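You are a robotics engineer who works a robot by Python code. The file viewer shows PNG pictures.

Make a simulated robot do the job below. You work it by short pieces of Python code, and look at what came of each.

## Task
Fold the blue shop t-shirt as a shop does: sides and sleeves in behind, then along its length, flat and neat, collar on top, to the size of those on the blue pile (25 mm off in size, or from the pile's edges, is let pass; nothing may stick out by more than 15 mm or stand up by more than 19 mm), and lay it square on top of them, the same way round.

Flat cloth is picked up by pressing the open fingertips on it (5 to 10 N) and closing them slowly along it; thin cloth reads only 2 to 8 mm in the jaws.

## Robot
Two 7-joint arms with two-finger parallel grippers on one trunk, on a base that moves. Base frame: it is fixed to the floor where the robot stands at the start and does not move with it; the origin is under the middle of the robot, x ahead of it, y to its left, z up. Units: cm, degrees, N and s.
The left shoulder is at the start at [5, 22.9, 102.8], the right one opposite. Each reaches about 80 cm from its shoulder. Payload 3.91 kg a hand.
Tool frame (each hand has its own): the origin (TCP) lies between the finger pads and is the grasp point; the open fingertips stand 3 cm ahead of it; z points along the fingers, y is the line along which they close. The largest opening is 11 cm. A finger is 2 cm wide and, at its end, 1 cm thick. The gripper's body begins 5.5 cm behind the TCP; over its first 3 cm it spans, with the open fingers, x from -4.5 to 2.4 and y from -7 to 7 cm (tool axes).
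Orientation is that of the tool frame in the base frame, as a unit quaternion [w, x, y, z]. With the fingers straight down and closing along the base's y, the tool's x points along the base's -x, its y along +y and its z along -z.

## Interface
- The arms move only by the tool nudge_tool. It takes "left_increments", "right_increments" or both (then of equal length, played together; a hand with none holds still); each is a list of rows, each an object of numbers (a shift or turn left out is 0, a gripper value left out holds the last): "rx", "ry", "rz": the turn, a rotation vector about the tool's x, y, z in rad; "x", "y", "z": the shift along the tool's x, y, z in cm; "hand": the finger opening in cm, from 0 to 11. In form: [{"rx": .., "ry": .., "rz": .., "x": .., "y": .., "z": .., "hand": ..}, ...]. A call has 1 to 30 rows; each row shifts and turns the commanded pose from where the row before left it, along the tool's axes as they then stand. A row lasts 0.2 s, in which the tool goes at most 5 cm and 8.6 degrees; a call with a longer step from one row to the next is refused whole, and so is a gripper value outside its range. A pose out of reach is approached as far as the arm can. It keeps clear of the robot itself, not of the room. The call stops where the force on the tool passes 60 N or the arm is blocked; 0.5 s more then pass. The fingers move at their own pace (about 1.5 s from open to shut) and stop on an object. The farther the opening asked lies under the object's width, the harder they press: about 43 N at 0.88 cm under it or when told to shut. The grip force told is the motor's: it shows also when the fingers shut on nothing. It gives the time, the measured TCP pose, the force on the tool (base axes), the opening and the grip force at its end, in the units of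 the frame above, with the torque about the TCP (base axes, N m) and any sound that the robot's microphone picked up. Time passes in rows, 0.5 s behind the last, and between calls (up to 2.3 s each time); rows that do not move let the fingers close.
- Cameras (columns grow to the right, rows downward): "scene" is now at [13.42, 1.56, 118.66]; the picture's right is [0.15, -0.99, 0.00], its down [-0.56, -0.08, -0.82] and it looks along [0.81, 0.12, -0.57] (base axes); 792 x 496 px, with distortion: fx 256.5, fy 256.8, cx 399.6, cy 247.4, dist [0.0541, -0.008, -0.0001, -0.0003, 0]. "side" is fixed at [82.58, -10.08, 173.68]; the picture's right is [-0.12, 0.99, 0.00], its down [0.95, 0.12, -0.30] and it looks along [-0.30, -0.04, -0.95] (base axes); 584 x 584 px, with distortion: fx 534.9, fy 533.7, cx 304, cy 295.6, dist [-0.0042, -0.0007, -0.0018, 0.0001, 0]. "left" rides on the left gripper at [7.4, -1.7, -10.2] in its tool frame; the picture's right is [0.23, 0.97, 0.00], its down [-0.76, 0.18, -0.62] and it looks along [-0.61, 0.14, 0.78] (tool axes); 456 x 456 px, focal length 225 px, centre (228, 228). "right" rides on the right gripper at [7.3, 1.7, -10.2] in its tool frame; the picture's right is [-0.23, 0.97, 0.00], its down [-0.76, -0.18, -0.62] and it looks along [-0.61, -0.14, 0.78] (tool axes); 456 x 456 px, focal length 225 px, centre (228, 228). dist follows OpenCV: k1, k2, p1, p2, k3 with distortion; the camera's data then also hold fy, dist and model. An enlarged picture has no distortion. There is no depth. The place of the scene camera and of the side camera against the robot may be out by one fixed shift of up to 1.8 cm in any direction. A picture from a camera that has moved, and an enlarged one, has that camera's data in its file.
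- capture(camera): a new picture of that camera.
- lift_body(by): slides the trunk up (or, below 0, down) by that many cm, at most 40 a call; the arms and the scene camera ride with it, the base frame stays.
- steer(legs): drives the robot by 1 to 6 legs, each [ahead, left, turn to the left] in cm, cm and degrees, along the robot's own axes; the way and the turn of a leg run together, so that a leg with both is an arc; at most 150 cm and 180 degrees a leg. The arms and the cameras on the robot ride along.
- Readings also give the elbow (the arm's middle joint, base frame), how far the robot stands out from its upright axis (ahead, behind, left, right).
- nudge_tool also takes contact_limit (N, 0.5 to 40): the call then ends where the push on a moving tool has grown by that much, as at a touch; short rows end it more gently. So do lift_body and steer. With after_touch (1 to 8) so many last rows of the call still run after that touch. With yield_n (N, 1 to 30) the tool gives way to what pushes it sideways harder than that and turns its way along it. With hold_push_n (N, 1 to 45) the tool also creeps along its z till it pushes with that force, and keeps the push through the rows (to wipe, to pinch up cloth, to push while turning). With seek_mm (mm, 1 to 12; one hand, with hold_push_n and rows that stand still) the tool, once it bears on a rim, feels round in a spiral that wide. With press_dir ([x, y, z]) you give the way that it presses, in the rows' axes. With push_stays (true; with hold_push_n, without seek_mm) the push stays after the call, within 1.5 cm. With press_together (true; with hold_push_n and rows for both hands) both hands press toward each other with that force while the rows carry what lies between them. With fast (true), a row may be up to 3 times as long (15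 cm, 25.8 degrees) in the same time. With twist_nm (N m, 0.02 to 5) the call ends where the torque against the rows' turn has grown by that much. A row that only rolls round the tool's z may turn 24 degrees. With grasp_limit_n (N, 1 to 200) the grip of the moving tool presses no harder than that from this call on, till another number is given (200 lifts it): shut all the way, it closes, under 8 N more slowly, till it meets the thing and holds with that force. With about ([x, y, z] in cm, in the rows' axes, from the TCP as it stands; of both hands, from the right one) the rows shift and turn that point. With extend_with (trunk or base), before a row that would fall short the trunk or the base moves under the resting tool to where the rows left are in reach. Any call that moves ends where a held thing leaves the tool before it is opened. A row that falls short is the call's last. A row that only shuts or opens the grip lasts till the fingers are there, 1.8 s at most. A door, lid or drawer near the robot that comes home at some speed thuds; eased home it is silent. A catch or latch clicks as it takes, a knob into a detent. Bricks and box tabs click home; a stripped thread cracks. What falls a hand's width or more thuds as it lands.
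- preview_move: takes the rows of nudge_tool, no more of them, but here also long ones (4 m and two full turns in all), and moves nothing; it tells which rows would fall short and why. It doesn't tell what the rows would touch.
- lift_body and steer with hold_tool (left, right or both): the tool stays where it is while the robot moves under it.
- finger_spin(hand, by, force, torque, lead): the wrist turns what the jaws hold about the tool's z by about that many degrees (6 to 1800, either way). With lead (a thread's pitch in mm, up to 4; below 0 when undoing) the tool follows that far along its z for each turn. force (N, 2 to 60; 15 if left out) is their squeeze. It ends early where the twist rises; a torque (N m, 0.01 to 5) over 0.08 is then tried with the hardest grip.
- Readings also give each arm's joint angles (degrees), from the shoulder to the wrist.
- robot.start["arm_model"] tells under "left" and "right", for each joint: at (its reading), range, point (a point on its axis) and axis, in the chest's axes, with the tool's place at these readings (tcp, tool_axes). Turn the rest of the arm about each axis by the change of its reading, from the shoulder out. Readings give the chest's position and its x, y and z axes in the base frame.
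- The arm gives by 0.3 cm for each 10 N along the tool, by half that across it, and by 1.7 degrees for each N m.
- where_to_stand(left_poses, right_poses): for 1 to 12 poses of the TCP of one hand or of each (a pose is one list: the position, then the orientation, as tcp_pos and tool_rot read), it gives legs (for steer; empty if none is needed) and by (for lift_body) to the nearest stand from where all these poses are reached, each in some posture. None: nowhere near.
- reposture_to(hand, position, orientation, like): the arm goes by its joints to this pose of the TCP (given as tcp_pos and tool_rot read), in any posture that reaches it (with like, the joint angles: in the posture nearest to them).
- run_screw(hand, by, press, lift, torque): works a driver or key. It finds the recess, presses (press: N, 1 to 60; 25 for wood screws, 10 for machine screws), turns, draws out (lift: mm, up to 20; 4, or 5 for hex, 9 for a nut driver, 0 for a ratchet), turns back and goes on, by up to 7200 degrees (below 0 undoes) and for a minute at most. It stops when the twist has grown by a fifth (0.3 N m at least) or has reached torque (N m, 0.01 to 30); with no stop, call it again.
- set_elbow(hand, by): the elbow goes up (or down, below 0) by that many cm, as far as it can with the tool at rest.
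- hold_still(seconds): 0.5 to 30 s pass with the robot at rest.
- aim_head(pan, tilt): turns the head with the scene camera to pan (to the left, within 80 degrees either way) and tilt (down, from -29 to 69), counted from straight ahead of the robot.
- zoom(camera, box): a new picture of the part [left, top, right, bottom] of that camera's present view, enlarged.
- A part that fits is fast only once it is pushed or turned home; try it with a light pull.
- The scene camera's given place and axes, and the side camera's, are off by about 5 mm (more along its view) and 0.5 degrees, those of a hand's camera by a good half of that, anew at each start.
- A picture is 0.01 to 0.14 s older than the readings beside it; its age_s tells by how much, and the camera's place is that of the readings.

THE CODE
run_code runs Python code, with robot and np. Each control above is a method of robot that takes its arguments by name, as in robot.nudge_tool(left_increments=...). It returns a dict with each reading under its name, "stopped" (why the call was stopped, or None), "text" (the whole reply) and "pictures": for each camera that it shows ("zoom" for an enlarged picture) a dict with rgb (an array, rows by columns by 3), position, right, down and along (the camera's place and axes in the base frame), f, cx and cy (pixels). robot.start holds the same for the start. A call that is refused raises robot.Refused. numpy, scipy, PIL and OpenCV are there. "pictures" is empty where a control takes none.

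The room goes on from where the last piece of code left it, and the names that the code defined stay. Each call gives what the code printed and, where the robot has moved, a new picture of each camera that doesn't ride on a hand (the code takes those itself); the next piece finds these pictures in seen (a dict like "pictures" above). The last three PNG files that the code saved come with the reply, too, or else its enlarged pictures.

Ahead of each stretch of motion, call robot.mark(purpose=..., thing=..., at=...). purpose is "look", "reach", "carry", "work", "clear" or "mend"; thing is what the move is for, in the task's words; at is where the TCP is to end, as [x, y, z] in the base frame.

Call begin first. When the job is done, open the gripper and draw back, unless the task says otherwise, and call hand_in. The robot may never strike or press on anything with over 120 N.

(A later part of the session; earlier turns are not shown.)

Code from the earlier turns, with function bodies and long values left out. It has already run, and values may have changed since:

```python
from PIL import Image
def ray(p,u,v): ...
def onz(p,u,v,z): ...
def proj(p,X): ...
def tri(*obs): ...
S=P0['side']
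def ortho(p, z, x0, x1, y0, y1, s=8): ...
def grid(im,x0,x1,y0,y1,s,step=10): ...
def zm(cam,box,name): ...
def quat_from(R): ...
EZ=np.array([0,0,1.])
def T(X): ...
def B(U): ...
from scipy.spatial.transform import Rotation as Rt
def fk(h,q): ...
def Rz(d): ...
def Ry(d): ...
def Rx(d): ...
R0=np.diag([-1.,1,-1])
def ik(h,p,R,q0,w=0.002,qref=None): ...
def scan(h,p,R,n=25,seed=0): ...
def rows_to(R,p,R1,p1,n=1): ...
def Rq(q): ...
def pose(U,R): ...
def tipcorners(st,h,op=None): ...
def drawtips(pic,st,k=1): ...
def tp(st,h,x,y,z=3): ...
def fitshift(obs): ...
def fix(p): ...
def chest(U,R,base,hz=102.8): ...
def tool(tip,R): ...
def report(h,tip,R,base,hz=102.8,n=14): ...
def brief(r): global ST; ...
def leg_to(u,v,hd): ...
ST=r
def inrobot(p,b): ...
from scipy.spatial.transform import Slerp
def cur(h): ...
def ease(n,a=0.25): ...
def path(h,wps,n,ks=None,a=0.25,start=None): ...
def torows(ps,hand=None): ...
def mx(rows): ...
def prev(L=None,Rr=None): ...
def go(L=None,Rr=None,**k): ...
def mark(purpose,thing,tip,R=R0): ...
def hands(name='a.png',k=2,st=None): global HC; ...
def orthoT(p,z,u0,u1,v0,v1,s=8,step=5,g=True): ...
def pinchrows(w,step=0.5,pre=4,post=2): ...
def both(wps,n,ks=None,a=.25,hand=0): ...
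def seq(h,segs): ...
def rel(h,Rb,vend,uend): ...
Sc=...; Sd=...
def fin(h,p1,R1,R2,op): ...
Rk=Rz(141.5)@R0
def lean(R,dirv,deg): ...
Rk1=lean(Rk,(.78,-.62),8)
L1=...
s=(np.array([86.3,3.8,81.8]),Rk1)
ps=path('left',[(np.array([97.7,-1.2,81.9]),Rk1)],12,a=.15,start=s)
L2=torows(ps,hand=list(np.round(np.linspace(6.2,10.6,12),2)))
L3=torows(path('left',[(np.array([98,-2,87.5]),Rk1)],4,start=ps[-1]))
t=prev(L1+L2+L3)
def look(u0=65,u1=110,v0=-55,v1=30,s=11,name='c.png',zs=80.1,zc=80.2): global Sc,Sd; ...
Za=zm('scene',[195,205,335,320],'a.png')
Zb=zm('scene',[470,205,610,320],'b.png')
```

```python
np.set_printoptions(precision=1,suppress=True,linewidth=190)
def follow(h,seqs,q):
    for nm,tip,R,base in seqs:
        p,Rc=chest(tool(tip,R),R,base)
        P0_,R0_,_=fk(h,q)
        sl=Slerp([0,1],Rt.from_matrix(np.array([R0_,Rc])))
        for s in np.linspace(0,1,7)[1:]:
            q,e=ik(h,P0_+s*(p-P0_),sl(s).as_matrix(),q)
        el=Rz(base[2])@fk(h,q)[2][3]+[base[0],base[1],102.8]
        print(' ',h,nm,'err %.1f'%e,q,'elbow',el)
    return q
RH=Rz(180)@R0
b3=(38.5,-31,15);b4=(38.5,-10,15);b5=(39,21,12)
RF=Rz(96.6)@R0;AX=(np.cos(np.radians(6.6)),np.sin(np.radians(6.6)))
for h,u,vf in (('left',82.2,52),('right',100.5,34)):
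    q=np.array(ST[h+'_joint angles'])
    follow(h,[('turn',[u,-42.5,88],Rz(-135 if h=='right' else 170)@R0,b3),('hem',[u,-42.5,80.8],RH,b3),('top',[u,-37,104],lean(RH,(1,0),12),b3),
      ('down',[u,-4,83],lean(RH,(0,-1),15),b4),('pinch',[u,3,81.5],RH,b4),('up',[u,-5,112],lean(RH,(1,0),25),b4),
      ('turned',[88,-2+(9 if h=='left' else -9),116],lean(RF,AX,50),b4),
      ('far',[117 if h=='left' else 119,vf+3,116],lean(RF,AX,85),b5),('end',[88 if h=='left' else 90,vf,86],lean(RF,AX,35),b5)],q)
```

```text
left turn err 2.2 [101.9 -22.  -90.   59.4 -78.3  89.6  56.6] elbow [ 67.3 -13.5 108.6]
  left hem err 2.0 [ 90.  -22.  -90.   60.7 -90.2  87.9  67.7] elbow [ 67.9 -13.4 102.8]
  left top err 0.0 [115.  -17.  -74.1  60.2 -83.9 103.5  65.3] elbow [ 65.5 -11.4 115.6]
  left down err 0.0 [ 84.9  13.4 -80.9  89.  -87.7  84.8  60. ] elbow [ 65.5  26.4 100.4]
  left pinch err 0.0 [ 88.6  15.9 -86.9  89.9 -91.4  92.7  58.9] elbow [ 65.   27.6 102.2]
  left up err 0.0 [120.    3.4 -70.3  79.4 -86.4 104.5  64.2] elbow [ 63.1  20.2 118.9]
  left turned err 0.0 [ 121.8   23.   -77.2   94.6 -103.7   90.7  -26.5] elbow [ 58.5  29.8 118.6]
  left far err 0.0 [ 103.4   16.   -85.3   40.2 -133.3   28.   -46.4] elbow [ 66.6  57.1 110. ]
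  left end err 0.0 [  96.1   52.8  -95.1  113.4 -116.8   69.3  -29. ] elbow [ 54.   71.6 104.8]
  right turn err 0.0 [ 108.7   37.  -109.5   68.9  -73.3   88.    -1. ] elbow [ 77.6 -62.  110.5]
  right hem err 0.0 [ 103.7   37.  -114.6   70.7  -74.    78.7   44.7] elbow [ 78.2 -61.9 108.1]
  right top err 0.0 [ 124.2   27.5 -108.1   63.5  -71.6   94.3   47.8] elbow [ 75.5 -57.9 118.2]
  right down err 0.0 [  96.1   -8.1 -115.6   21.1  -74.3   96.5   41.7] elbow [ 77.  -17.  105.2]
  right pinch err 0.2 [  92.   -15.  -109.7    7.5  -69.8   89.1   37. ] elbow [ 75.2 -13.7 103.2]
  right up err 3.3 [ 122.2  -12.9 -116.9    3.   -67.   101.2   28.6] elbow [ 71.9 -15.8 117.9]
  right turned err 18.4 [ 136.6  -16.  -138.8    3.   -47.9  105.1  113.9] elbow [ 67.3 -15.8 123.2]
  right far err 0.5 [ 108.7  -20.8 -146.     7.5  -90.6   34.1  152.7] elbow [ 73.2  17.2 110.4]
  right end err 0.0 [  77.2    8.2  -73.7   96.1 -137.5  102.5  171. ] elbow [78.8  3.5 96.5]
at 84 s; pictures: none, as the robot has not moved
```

```python
def sols(h,tip,R,base,n=24):
    p,Rc=chest(tool(tip,R),R,base);s=scan(h,p,Rc,n)
    s=[(q,Rz(base[2])@e+[base[0],base[1],102.8]) for q,e in s]
    return sorted(s,key=lambda x:x[1][2])
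for nm,tip,R in (('far',[118.5,37,116],lean(RF,AX,85)),('mid',[104,35.5,101],lean(RF,AX,60)),('end',[90,34,86],lean(RF,AX,35))):
    print(nm)
    for q,e in sols('right',tip,R,b5)[::2]: print('  ',q,e)
for b in ((38.5,-35,15),(38.5,-34,10),(38.5,-36,8),(38.5,-33,20),(37,-35,12)):
    sl=sols('left',[82.2,-42.5,80.8],RH,b,8);sr=sols('right',[100.5,-42.5,80.8],RH,b,8)
    print(b,[s[0][1].round(0) for s in sl],[s[0][3].round(0) for s in sr][:2],[s[1] for s in sr][:3])
```

```text
far
   [101.7 -21.9 -19.3   7.6 -31.6 -38.  -37.5] [ 73.1  17.3 110.4]
   [101.7 -22.  -18.6   7.6 147.7  38.  142.5] [ 73.   17.3 110.4]
   [102.3 -21.  -36.5   7.5 -15.5 -38.5 -35.7] [ 73.   17.3 110.5]
   [103.4 -20.  -57.5   7.5   4.  -38.6 -33.5] [ 73.   17.3 110.5]
   [101.9 -21.7 -23.5   7.5 -27.7 -38.1 -37.1] [ 73.   17.3 110.5]
   [ 106.8  -19.6 -107.4    7.5 -128.7   37.1  151.3] [ 73.   17.3 110.5]
mid
   [ 61.2 -22.  -21.4  76.3 -24.2 -88.2 -62.4] [71.4 17.  90.7]
   [ 62.9 -18.5 -25.8  76.3 -19.3 -89.7 -58.7] [72.6 15.6 91.1]
   [  81.6    1.7  -60.    76.3 -163.    90.3  149.5] [78.7  6.8 99.3]
   [ 96.8   6.9 -82.4  76.3  36.9 -82.7 -15.8] [ 79.1   4.3 106.7]
   [ 105.5    7.1  -94.8   76.3 -133.2   76.8  171. ] [ 78.3   4.  110.9]
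   [ 137.9  -12.4 -146.    76.3   89.5  -40.4    7.6] [ 68.   11.7 124. ]
end
   [  39.9  -22.   -30.4   96.1  -20.3 -112.6  -59.4] [65.1 16.  82.2]
   [  58.3   -1.4  -52.6   96.1 -163.   113.4  151.1] [74.5  7.6 87.6]
   [ 98.   10.  -96.5  96.1  62.2 -85.6   4. ] [ 79.3   2.7 106.9]
   [ 110.2    7.1 -110.    96.1 -107.5   73.7 -171. ] [ 77.7   3.8 112.9]
   [ 117.5    3.8 -118.1   96.1 -101.1   65.8 -168.8] [ 76.1   5.1 116.3]
(38.5, -35, 15) [np.float64(-22.0)] [np.float64(68.0), np.float64(68.0)] [array([ 78.1, -59.3,  91.8]), array([ 77.9, -58.3, 114.7])]
(38.5, -34, 10) [np.float64(-22.0)] [np.float64(61.0), np.float64(61.0)] [array([ 76.5, -57. ,  92. ]), array([ 76.4, -56.8, 113.8])]
(38.5, -36, 8) [np.float64(-22.0)] [np.float64(55.0)] [array([ 76. , -56.6, 112.9])]
(38.5, -33, 20) [] [np.float64(76.0), np.float64(76.0)] [array([ 79. , -60.3,  91.6]), array([ 73.5, -33.8,  92.8]), array([ 79.3, -61.6, 112.2])]
(37, -35, 12) [np.float64(-22.0)] [np.float64(57.0), np.float64(57.0)] [array([ 75.8, -55.9,  92.1]), array([ 76. , -56.6, 113. ])]
at 84 s; pictures: none, as the robot has not moved
```

```python
np.set_printoptions(precision=2,suppress=True,linewidth=190)
def base_now():
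    b=ST['robot x, y, heading'];t=T([b[0],b[1],0]);return (t[0],t[1],b[2]-6.6)
def before_ride(tip,R,b1,b0=None):
    b0=b0 or base_now();M=Rz(b0[2]-b1[2])
    return M@(np.array(tip,float)-[b1[0],b1[1],0])+[b0[0],b0[1],0],M@R
b3=(38.8,-34.5,8)
RHl=lean(Rz(180)@R0,(1,0),2.5);RHr=lean(R0,(-1,0),2.5)
tl=before_ride([80.9,-42.5,86.5],RHl,b3);tr=before_ride([101.2,-42.5,86.5],RHr,b3)
n=16
L=torows(path('left',[(np.array([80,-10,89]),Rz(160)@R0),tl],n,ks=[0,.5,1]),hand=7)
Rr=torows(path('right',[tr],n),hand=7)
print(tl[0],tr[0])
t=prev(L,Rr)
```

```text
[ 74.   -26.83  86.5 ] [ 94.1  -29.65  86.5 ]
L 16 (np.float64(3.53), np.float64(3.4))
R 16 (np.float64(1.37), np.float64(6.9))
every row is in reach
at 84 s; pictures: scene, side
```

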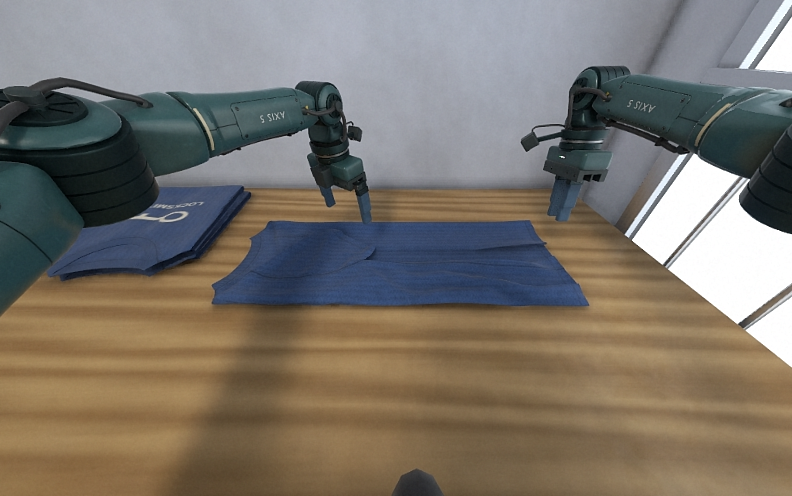

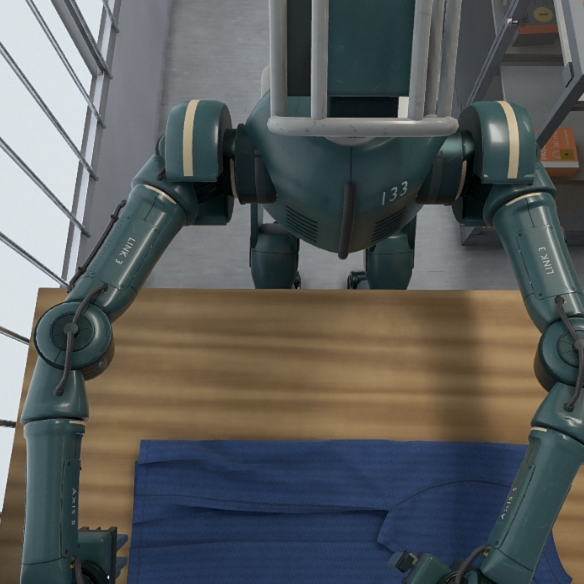

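```python
for (u,v) in ((120,427),(112,439),(101,417),(94,431)):
    print([T(onz(fix(S),u,v,zz))-[74.18,-54.8,85.7] for zz in (95,97)])
Zx=zm('scene',[505,95,625,185],'a.png')
for rw in (0,3,6):
    tl2=before_ride([80.9+rw,-42.5,86.5],RHl,b3)
    L_=torows(path('left',[(np.array([80,-10,89]),Rz(160)@R0),tl2],n,ks=[0,.5,1]),hand=7)
    print(rw,robot.preview_move(left_increments=L_,right_increments=Rr)['text'])
```

```text
[array([1.73, 9.21, 9.3 ]), array([ 1.84,  9.88, 11.3 ])]
[array([3.39, 8.25, 9.3 ]), array([ 3.46,  8.95, 11.3 ])]
[array([0.35, 6.34, 9.3 ]), array([ 0.51,  7.09, 11.3 ])]
[array([2.31, 5.58, 9.3 ]), array([ 2.41,  6.34, 11.3 ])]
0 every row is in reach
3 every row is in reach
6 every row is in reach
at 84 s; pictures: scene, side, a.png
```

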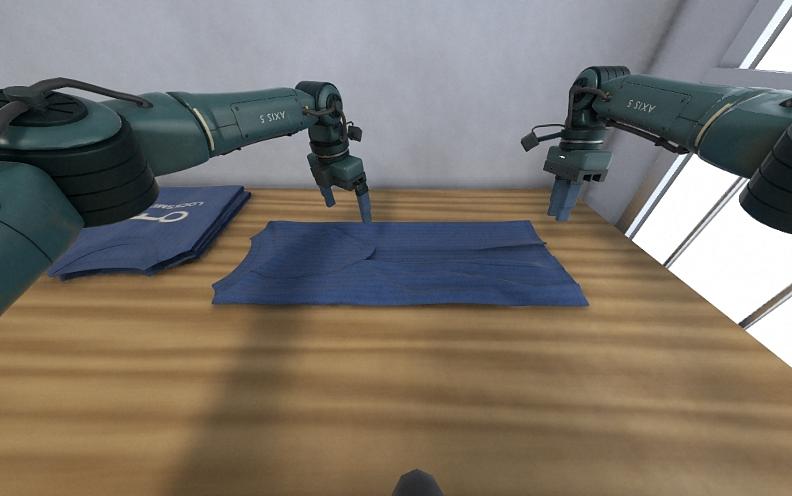

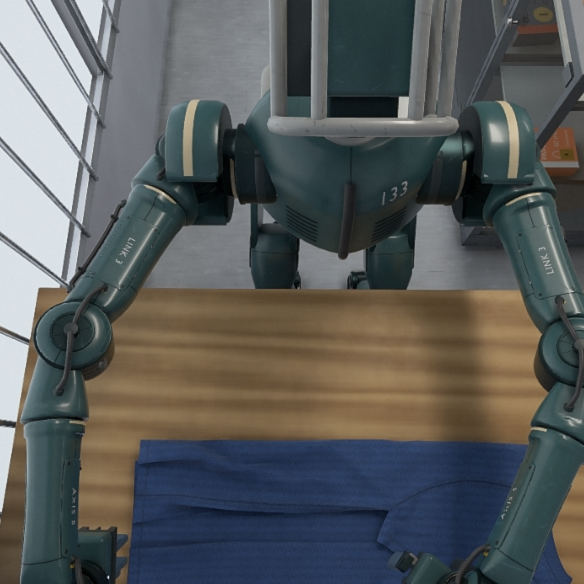

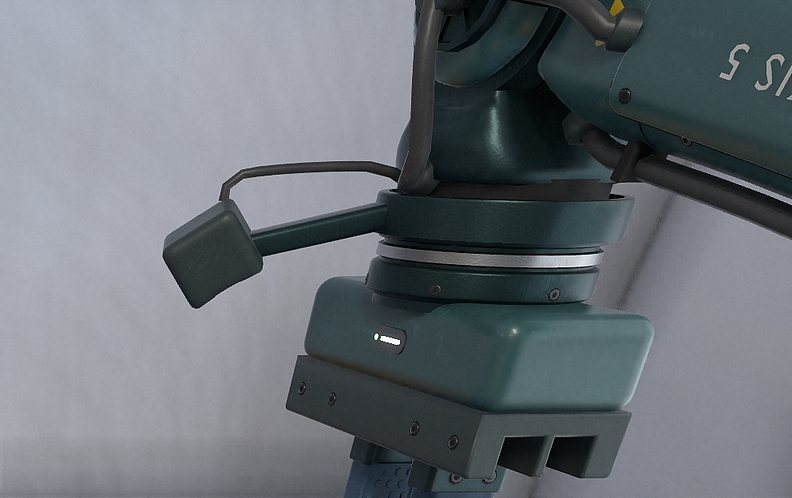

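```python
RHl=lean(Rz(188)@R0,(1,0),4);RHr=lean(Rz(8)@R0,(-1,0),4)
hl=np.array([80.8,-42.5,86.5]);hr=np.array([101.5,-42.5,86.5])
tl=before_ride(hl,RHl,b3);tr=before_ride(hr,RHr,b3)
n=17
pl=path('left',[(np.array([79,-10,89]),Rz(160)@R0),tl],n,ks=[0,.5,1]);pr=path('right',[tr],n)
def camgap(pl,pr):
    out=[]
    for (a,A),(b,Bm) in zip(pl,pr):
        ca=tool(a,A)+A@[8.3,-1.9,-11.2];cb=tool(b,Bm)+Bm@[8.3,1.9,-11.2];out.append(np.linalg.norm(ca-cb))
    return np.round(out,1)
print(camgap(pl,pr))
L=torows(pl,hand=7);Rr=torows(pr,hand=7)
t=prev(L,Rr)
if 'every row' in t:
    mark('reach','blue t-shirt, hem corners',hl,RHl)
    r=go(L,Rr)
```

```text
[33.7 33.4 32.5 31.1 29.1 26.9 24.7 22.6 20.5 18.6 16.6 14.5 12.4 10.2  8.5  7.4  6.9  6.7]
L 17 (np.float64(3.59), np.float64(3.2))
R 17 (np.float64(1.29), np.float64(7.1))
every row is in reach
t 87.6 stopped: None | base u,v,head 33.4 -13.0 0.0 chest z 102.76 out [68.0, 30.0, 30.0, 35.0]
  left tip [73.98, -26.85, 86.44] z-ax [0.07, -0.01, -1.0] y-ax [-0.0, -1.0, 0.01] open 7.02 grip 0.0 F [-0.3, -0.1, -0.1] elbow [66.0, 2.0, 115.0] q [115.2, -10.7, -107.9, 77.5, -63.9, 74.4, 81.5]
  right tip [94.45, -29.6, 86.57] z-ax [-0.07, 0.01, -1.0] y-ax [0.0, 1.0, 0.01] open 6.94 grip 0.0 F [0.1, 0.1, 0.0] elbow [68.0, -42.0, 108.0] q [99.6, 14.1, -101.1, 42.5, -74.8, 94.1, -152.3]
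  >> left joints allow a turn about the tool's z of: [250.0, -100.0] | right joints allow a turn about the tool's z of: [330.0, -20.0]
at 88 s; pictures: scene, side
```

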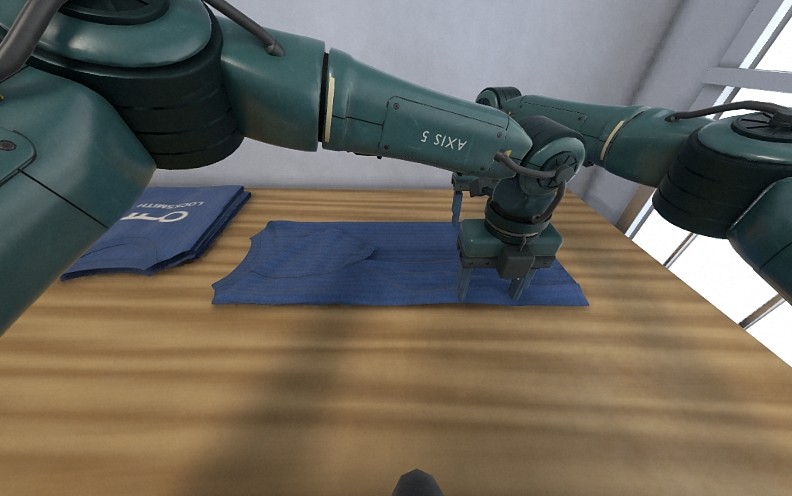

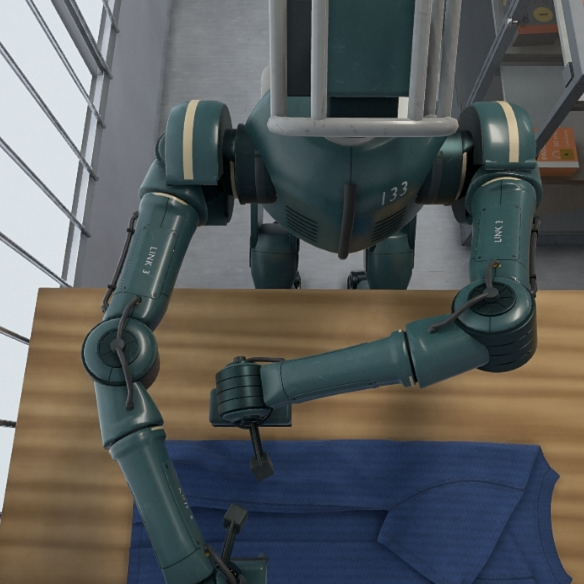

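```python
def leg_to(u,v,hd):
    b=ST['robot x, y, heading']; d=B([u,v,0])-[b[0],b[1],0]; tn=hd+6.6-b[2]; d=Rz(-b[2]-tn/2)@d
    return [float(d[0]),float(d[1]),float(tn)]
lg=leg_to(*b3);print(lg)
r=robot.steer(legs=[lg]);brief(r)
hands()
Image.fromarray(np.hstack([orthoT(HC['left'],81.0,72,96,-53,-33,25,2),orthoT(HC['right'],81.0,86,110,-53,-33,25,2)])).save('b.png')
```

```text
[3.8686665080073293, -21.775028664730677, 8.0]
t 94.0 stopped: stopped in leg 1: the robot was blocked (the scanner: something stands in the base's way); the commanded pose is now the measured one | base u,v,head 37.7 -32.5 6.6 chest z 102.77 out [68.0, 30.0, 30.0, 35.0]
  left tip [79.77, -40.61, 86.41] z-ax [0.07, 0.0, -1.0] y-ax [0.12, -0.99, 0.0] open 7.02 grip 0.0 F [-0.2, -0.4, 0.1] elbow [68.0, -13.0, 115.0] q [115.2, -10.7, -107.9, 77.5, -64.0, 74.3, 81.4]
  right tip [100.41, -40.88, 86.55] z-ax [-0.07, 0.01, -1.0] y-ax [-0.12, 0.99, 0.01] open 6.94 grip 0.0 F [-0.0, -0.3, -0.4] elbow [76.0, -56.0, 108.0] q [99.7, 14.2, -101.1, 42.6, -74.8, 94.2, -152.3]
  >> stops so far: 1 | stopped in leg 1: the robot was blocked (the scanner: something stands in the base's way); the commanded pose is now the measured one
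at 94 s; pictures: scene, side, a.png, b.png
```

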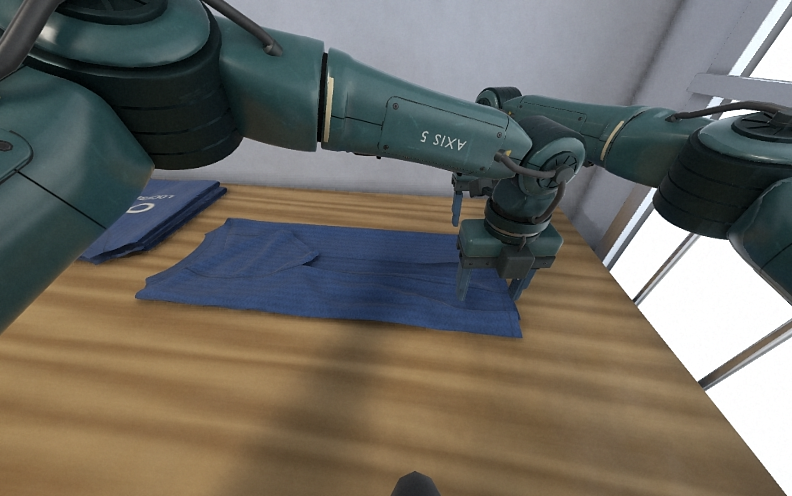

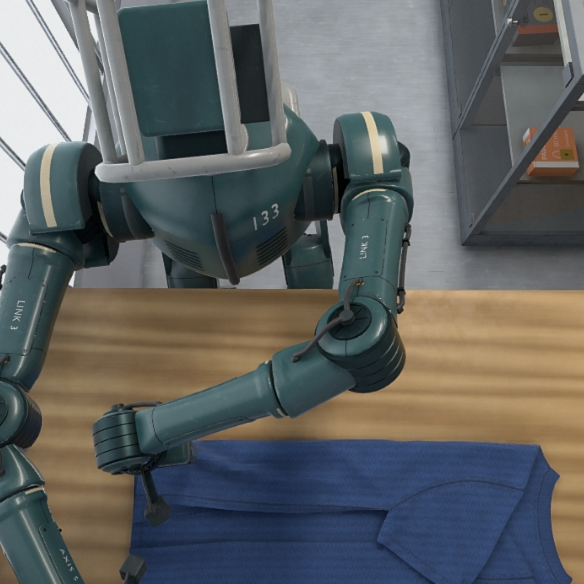

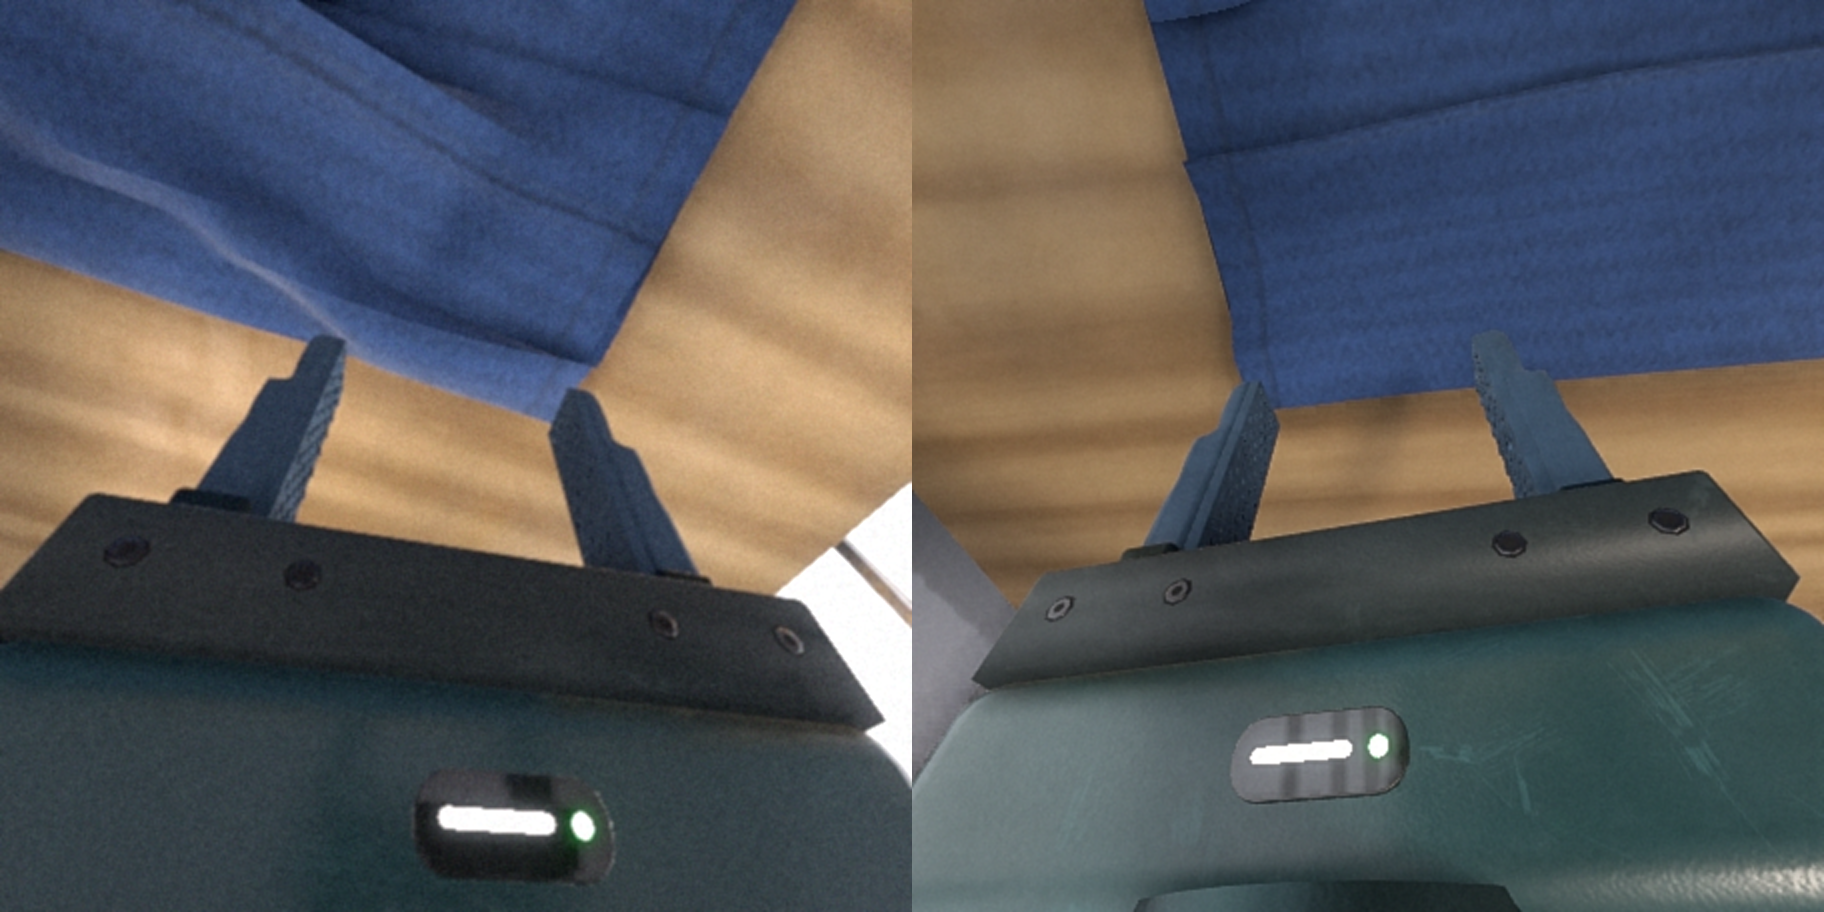

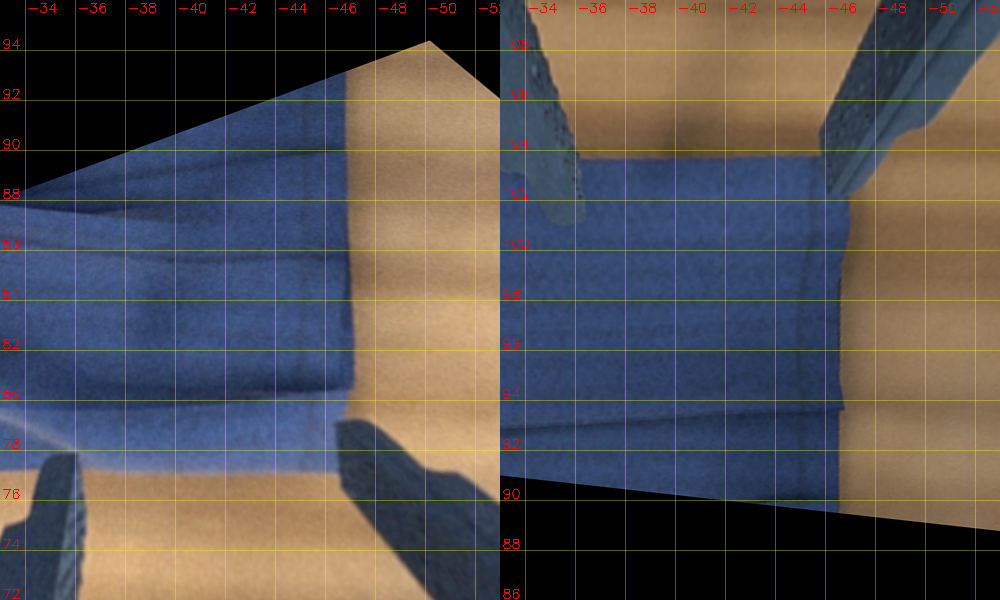

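```python
RHl=lean(Rz(187)@R0,(1,0),3.5);RHr=lean(Rz(7)@R0,(-1,0),3.5)
hl=np.array([81.8,-42.5,81.4]);hr=np.array([101.6,-42.3,81.4])
pl=path('left',[(hl+[0,0,2],RHl),(hl,RHl)],7);pr=path('right',[(hr+[0,0,2],RHr),(hr,RHr)],7)
print(camgap(pl,pr))
L=torows(pl);Rr=torows(pr)
t=prev(L,Rr)
if 'every row' in t:
    r=go(L,Rr)
    mark('work','blue t-shirt, pinch the hem corners',hl,RHl)
    rows=[dict() for _ in range(6)]
    r=go(rows,rows,hold_push_n=10)
    print([T(r[h+'_moment']) for h in('left','right')])
```

```text
[6.6 6.5 6.1 5.7 5.5 5.4 5.4 5.4]
L 7 (np.float64(1.24), np.float64(0.2))
R 7 (np.float64(1.11), np.float64(0.2))
every row is in reach
t 95.8 stopped: None | base u,v,head 37.7 -32.5 6.6 chest z 102.77 out [68.0, 30.0, 30.0, 35.0]
  left tip [81.81, -42.51, 81.4] z-ax [0.06, 0.0, -1.0] y-ax [0.12, -0.99, 0.0] open 7.02 grip 0.1 F [-0.0, -0.2, 0.0] elbow [69.0, -16.0, 111.0] q [108.2, -16.3, -111.5, 68.3, -66.2, 72.2, 78.3]
  right tip [101.61, -42.34, 81.4] z-ax [-0.06, -0.0, -1.0] y-ax [-0.12, 0.99, 0.01] open 6.94 grip 0.0 F [-0.1, 0.0, -0.1] elbow [76.0, -56.0, 105.0] q [94.6, 14.2, -102.2, 39.7, -76.9, 89.5, -155.3]
  >> left joints allow a turn about the tool's z of: [250.0, -100.0] | right joints allow a turn about the tool's z of: [330.0, -10.0] | stops so far: 1
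t 97.3 stopped: None | base u,v,head 37.8 -32.5 6.6 chest z 102.77 out [68.0, 30.0, 30.0, 35.0]
  left tip [81.82, -42.52, 80.73] z-ax [0.06, 0.0, -1.0] y-ax [0.12, -0.99, 0.01] open 7.05 grip 0.5 F [0.4, -0.1, 8.0] elbow [69.0, -16.0, 111.0] q [107.4, -16.4, -112.1, 68.3, -66.8, 71.3, 78.6]
  right tip [101.62, -42.33, 80.72] z-ax [-0.05, -0.0, -1.0] y-ax [-0.12, 0.99, 0.0] open 6.94 grip 0.0 F [1.0, -0.1, 11.8] elbow [76.0, -56.0, 105.0] q [94.0, 14.5, -102.3, 40.4, -77.5, 88.3, -154.8]
  >> left joints allow a turn about the tool's z of: [250.0, -100.0] | right joints allow a turn about the tool's z of: [330.0, -10.0] | stops so far: 1
[array([ 0.06, -0.01,  0.01]), array([-0.14, -0.07, -0.01])]
at 97 s; pictures: scene, side
```

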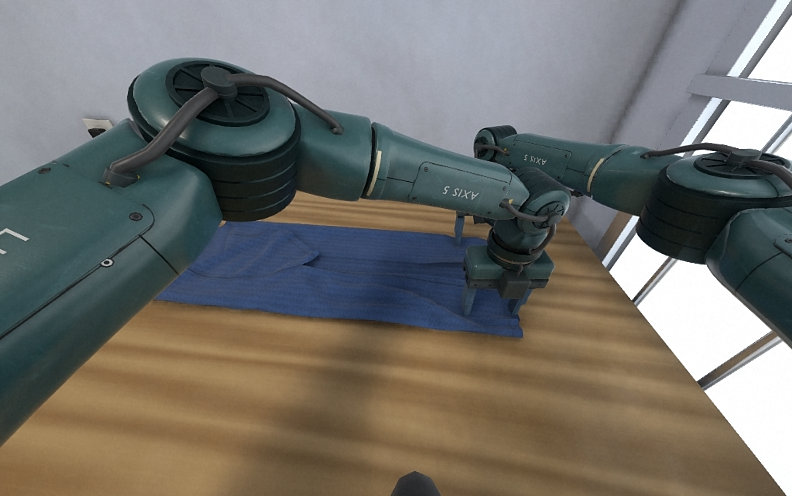

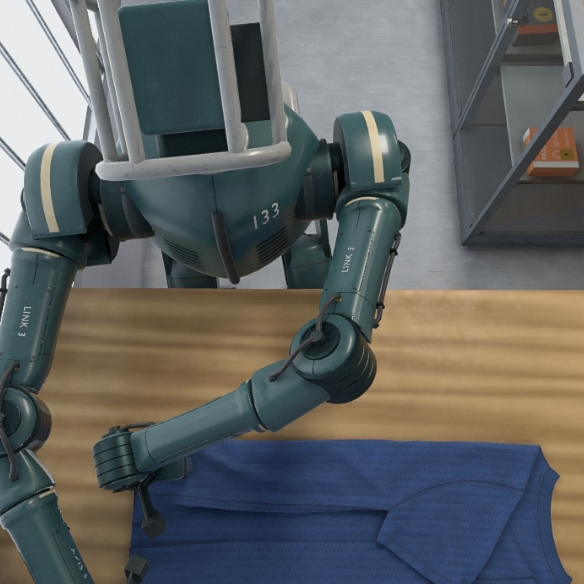

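```python
rows=[dict(hand=x) for x in (6.3,5.6,4.9,4.2,3.5,2.8,2.1,1.4,0.0,0.0)]
r=go(rows,rows,hold_push_n=10)
hands()
Za=zm('scene',[440,250,570,350],'b.png')
```

```text
t 105.9 stopped: None | base u,v,head 37.7 -32.5 6.6 chest z 102.76 out [68.0, 30.0, 30.0, 35.0]
  left tip [81.86, -42.57, 80.71] z-ax [0.06, -0.01, -1.0] y-ax [0.12, -0.99, 0.01] open 0.7 grip 11.2 F [-1.4, -2.5, 8.2] elbow [69.0, -16.0, 111.0] q [107.2, -16.3, -112.0, 68.2, -66.8, 71.2, 78.4]
  right tip [101.58, -42.29, 80.74] z-ax [-0.06, -0.0, -1.0] y-ax [-0.12, 0.99, 0.0] open 0.83 grip 17.8 F [-0.5, 0.6, 9.1] elbow [76.0, -56.0, 104.0] q [93.9, 14.1, -102.1, 39.8, -77.5, 88.7, -155.3]
  >> left joints allow a turn about the tool's z of: [250.0, -100.0] | right joints allow a turn about the tool's z of: [330.0, -10.0] | stops so far: 1
at 106 s; pictures: scene, side, a.png, b.png
```

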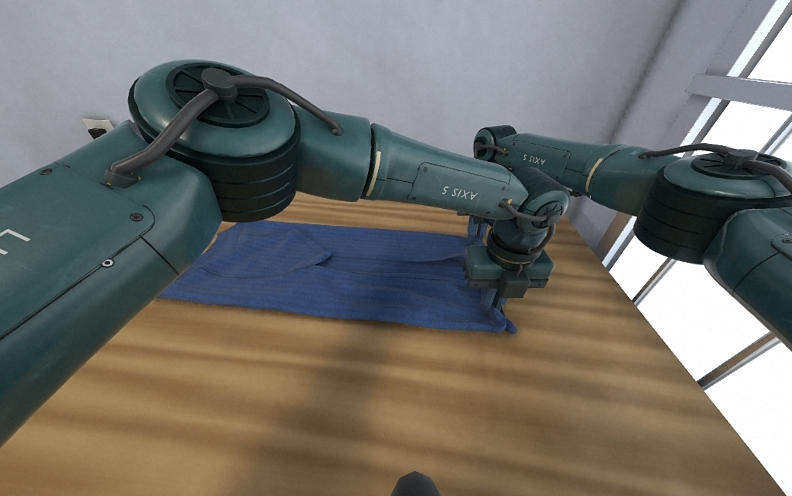

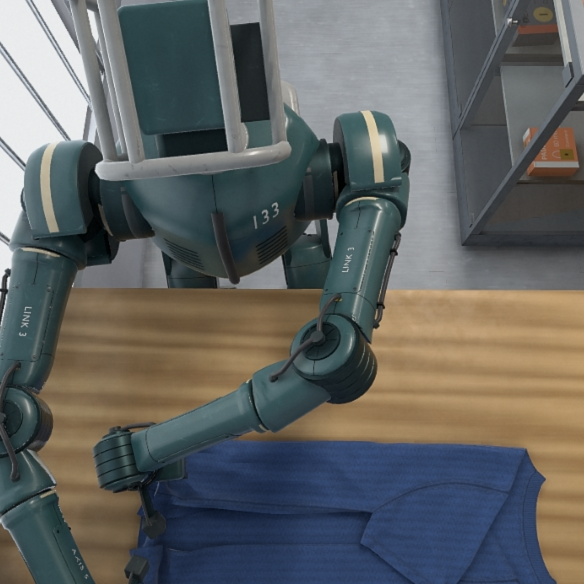

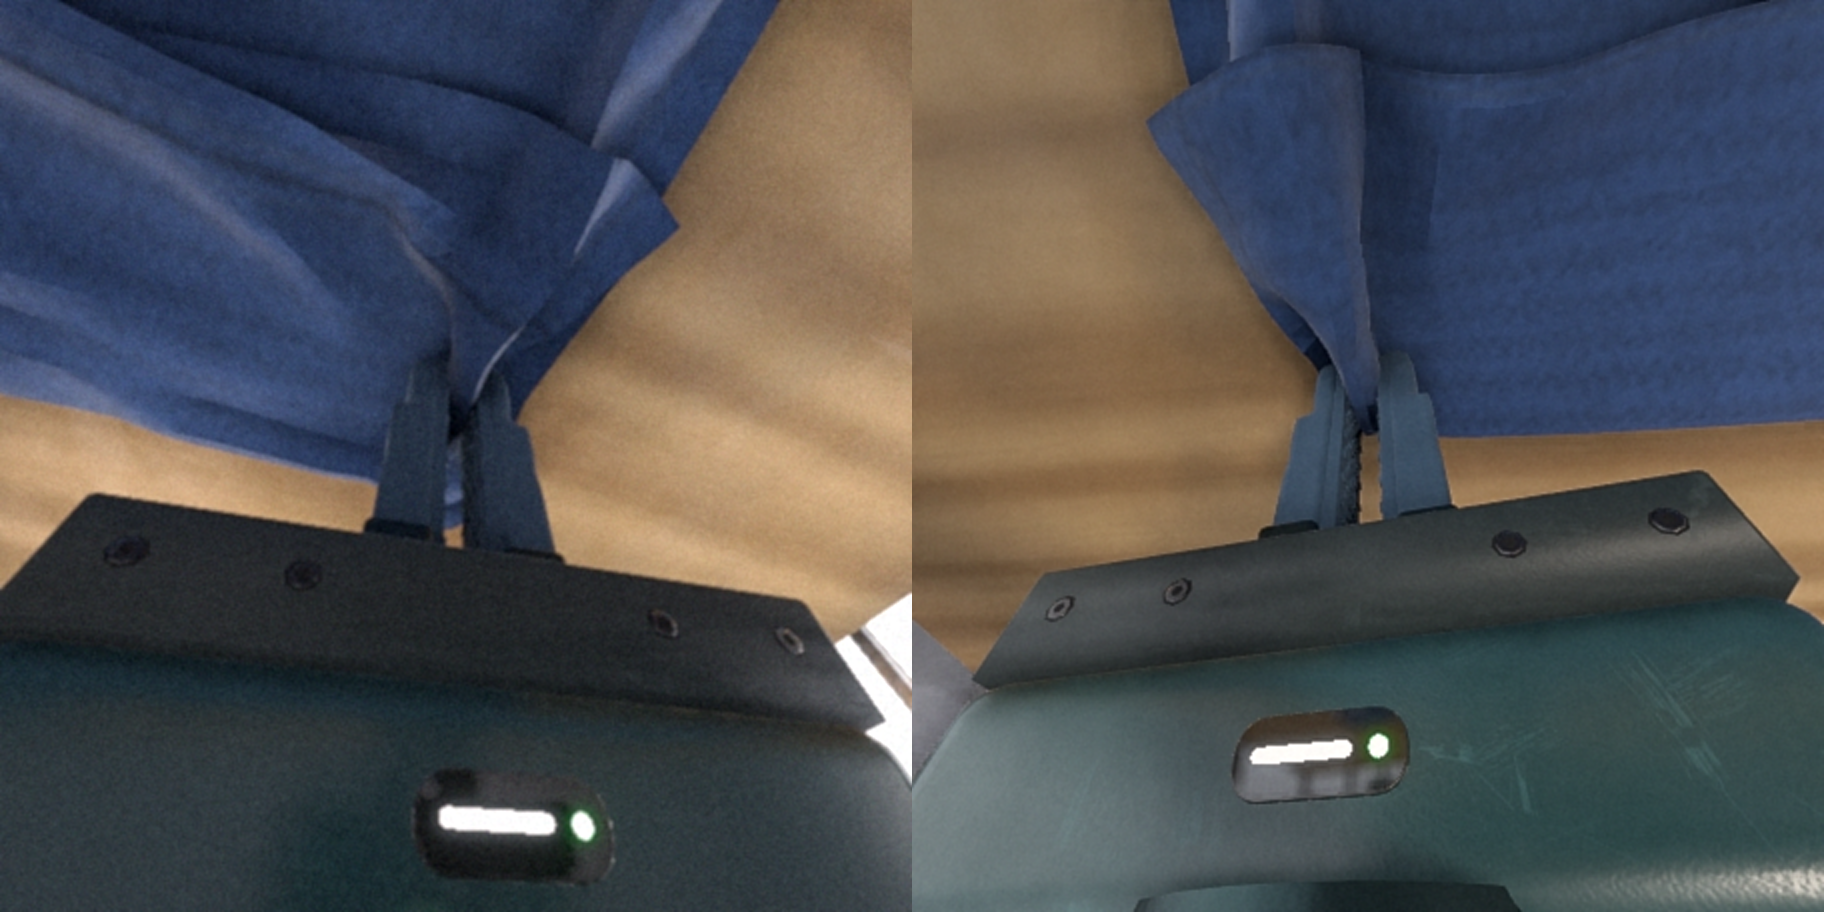

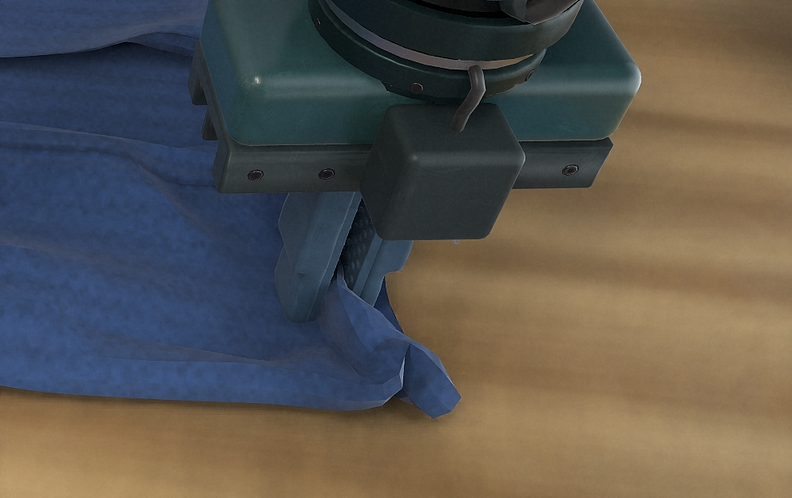

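```python
def hemposes(v,z,ln,roll,ul=81.85,ur=101.6):
    M=Rx(-roll)@Ry(-ln)   # ln: fingers lean away from the robot; roll>0: fingers point to the right
    return (np.array([ul,v-.15,z]),M@RHl),(np.array([ur,v+.15,z]),M@RHr)
def hem2(wps,n,ks=None,a=.25,hand=0):
    W=[hemposes(*w) for w in wps]
    pl=path('left',[w[0] for w in W],n,ks,a);pr=path('right',[w[1] for w in W],n,ks,a)
    print('gap',camgap(pl,pr).min())
    return torows(pl,hand),torows(pr,hand)
print((Rx(-10)@R0)[:,2])
L,Rr=hem2([(-41.8,91,8,0),(-39.5,103.5,18,0)],15)
t=prev(L,Rr)
if 'every row' in t:
    mark('work','blue t-shirt, fold it along its length',[81.85,-39.6,103.5],RHl)
    r=go(L,Rr)
    hands()
    look(70,110,-52,28,14)
```

```text
[ 0.   -0.17 -0.98]
gap 5.3
L 15 (np.float64(2.04), np.float64(1.6))
R 15 (np.float64(2.04), np.float64(1.6))
every row is in reach
t 109.4 stopped: None | base u,v,head 37.7 -32.5 6.6 chest z 102.75 out [65.0, 30.0, 30.0, 36.0]
  left tip [81.86, -39.67, 103.04] z-ax [0.36, 0.01, -0.93] y-ax [0.12, -0.99, 0.04] open 0.68 grip 10.8 F [0.2, -0.1, -1.1] elbow [63.0, -12.0, 123.0] q [132.6, -6.8, -99.3, 76.5, -66.1, 82.0, 80.9]
  right tip [101.66, -39.41, 102.85] z-ax [0.24, 0.0, -0.97] y-ax [-0.12, 0.99, -0.03] open 0.81 grip 17.9 F [-0.3, 0.1, -0.5] elbow [74.0, -57.0, 115.0] q [115.1, 15.3, -96.7, 49.2, -80.8, 95.0, -147.0]
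  >> left joints allow a turn about the tool's z of: [40.0, -100.0] | right joints allow a turn about the tool's z of: [320.0, -20.0] | stops so far: 1
at 110 s; pictures: scene, side, a.png, c.png
```

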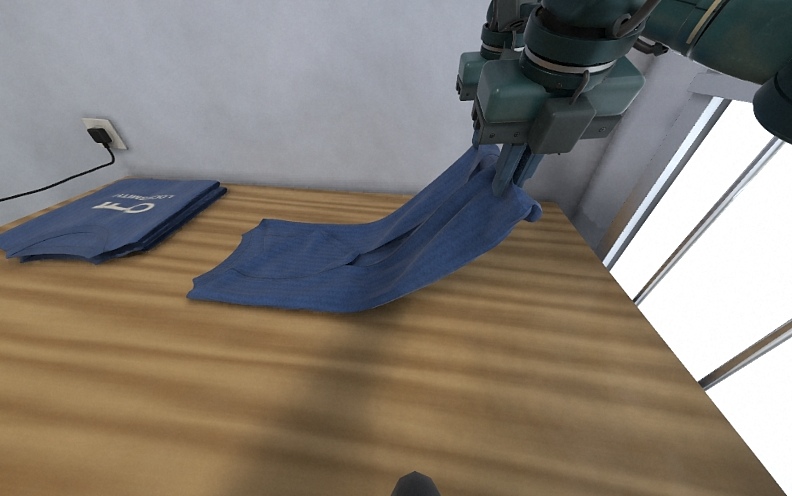

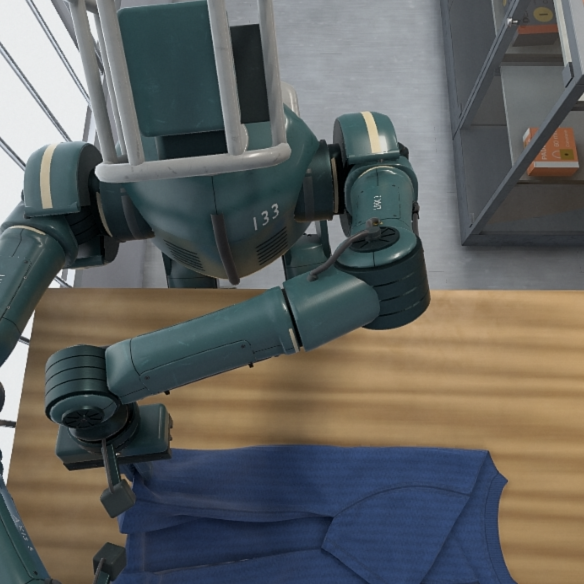

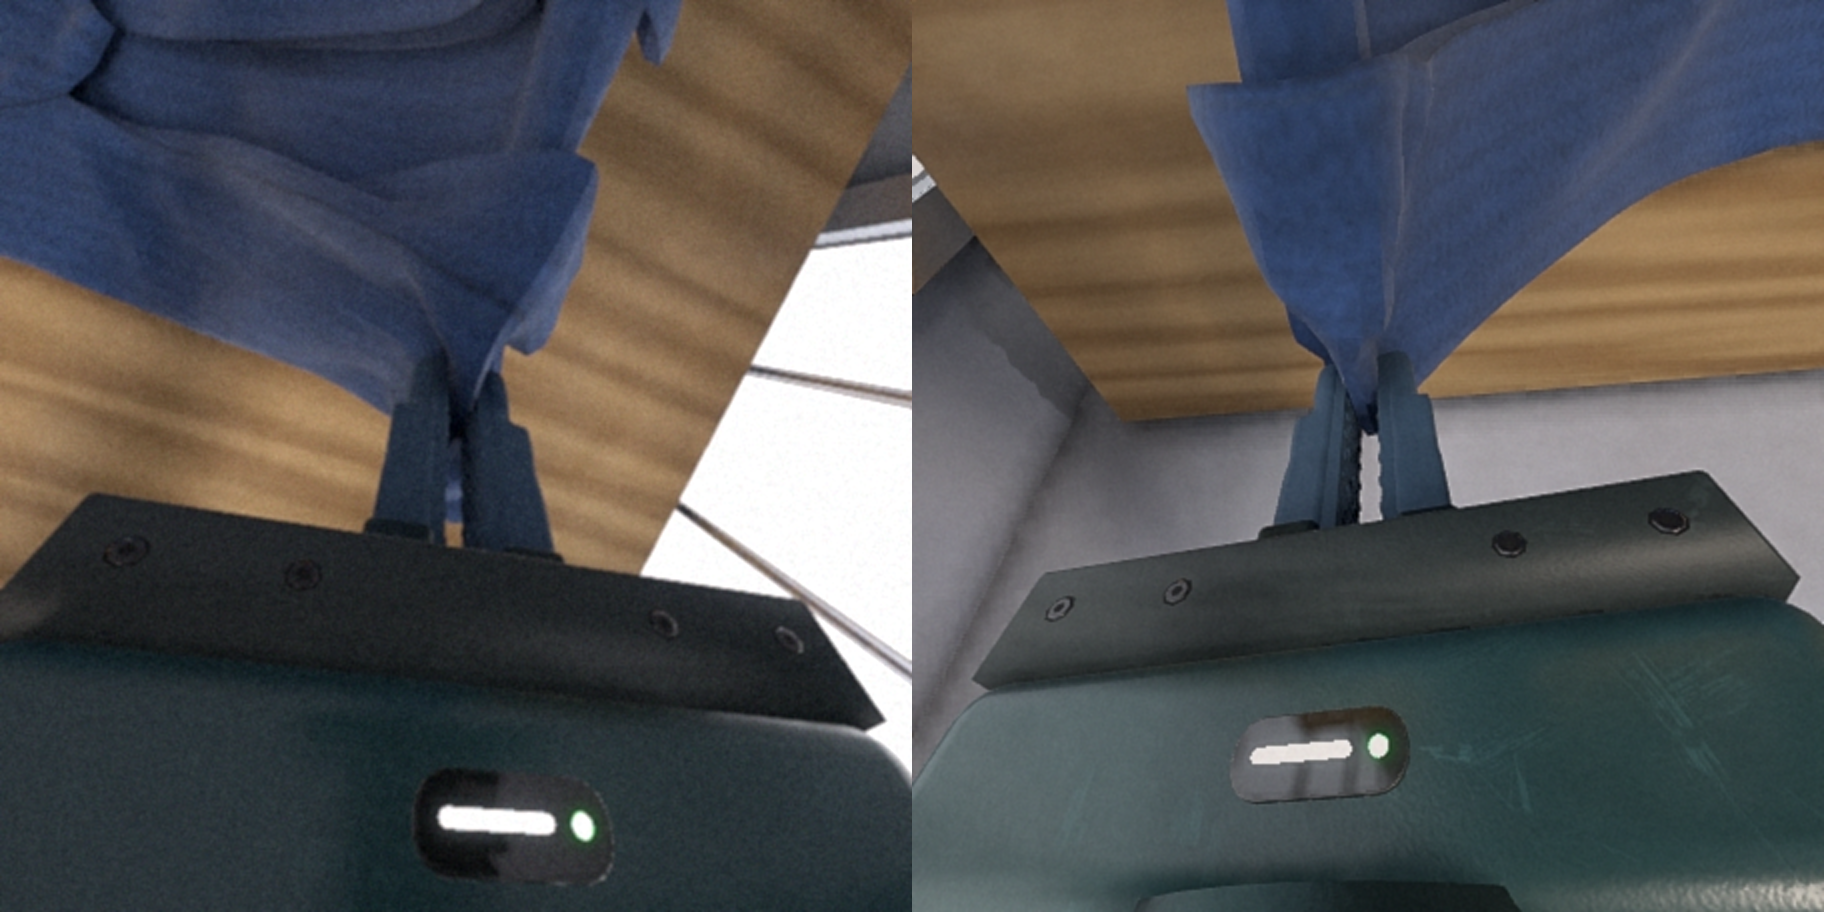

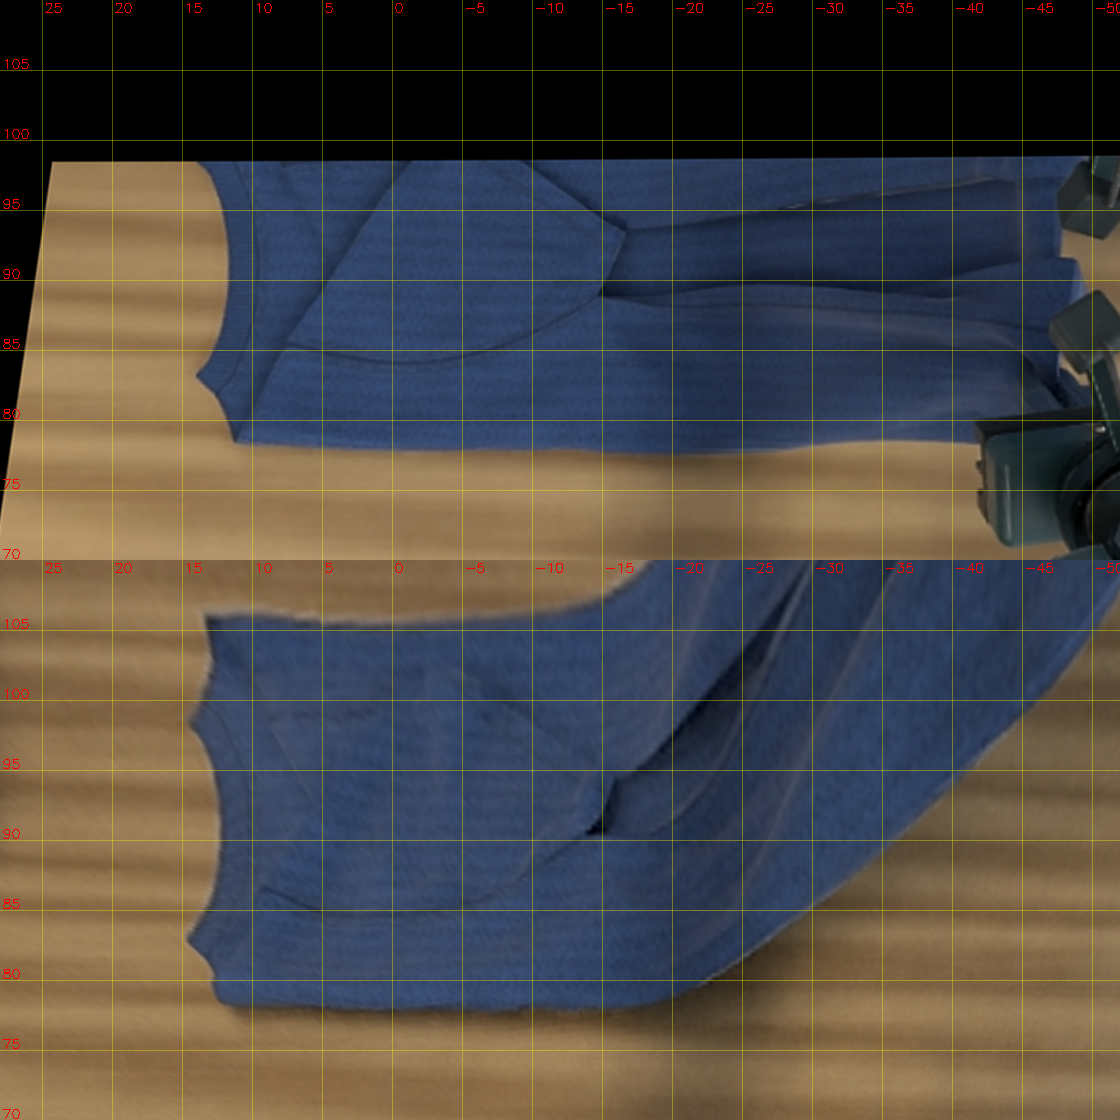

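```python
mark('work','blue t-shirt, fold it along its length',[82.5,-11.5,103],RHl)
r=robot.steer(legs=[leg_to(37.3,-4.5,6.6)]);brief(r)
look(70,110,-42,28,14)
hands()
```

```text
t 112.7 stopped: None | base u,v,head 37.0 -4.6 6.9 chest z 102.76 out [65.0, 30.0, 30.0, 36.0]
  left tip [81.36, -11.99, 102.98] z-ax [0.36, 0.01, -0.93] y-ax [0.11, -0.99, 0.04] open 0.68 grip 10.4 F [-0.0, -0.4, -0.5] elbow [63.0, 16.0, 123.0] q [132.5, -6.9, -99.3, 76.4, -66.2, 82.0, 80.9]
  right tip [101.13, -11.71, 102.85] z-ax [0.24, 0.0, -0.97] y-ax [-0.12, 0.99, -0.03] open 0.81 grip 17.9 F [-0.3, -0.5, -0.6] elbow [73.0, -29.0, 115.0] q [115.1, 15.3, -96.7, 49.2, -80.8, 95.0, -147.0]
  >> stops so far: 1
at 113 s; pictures: scene, side, c.png, a.png
```

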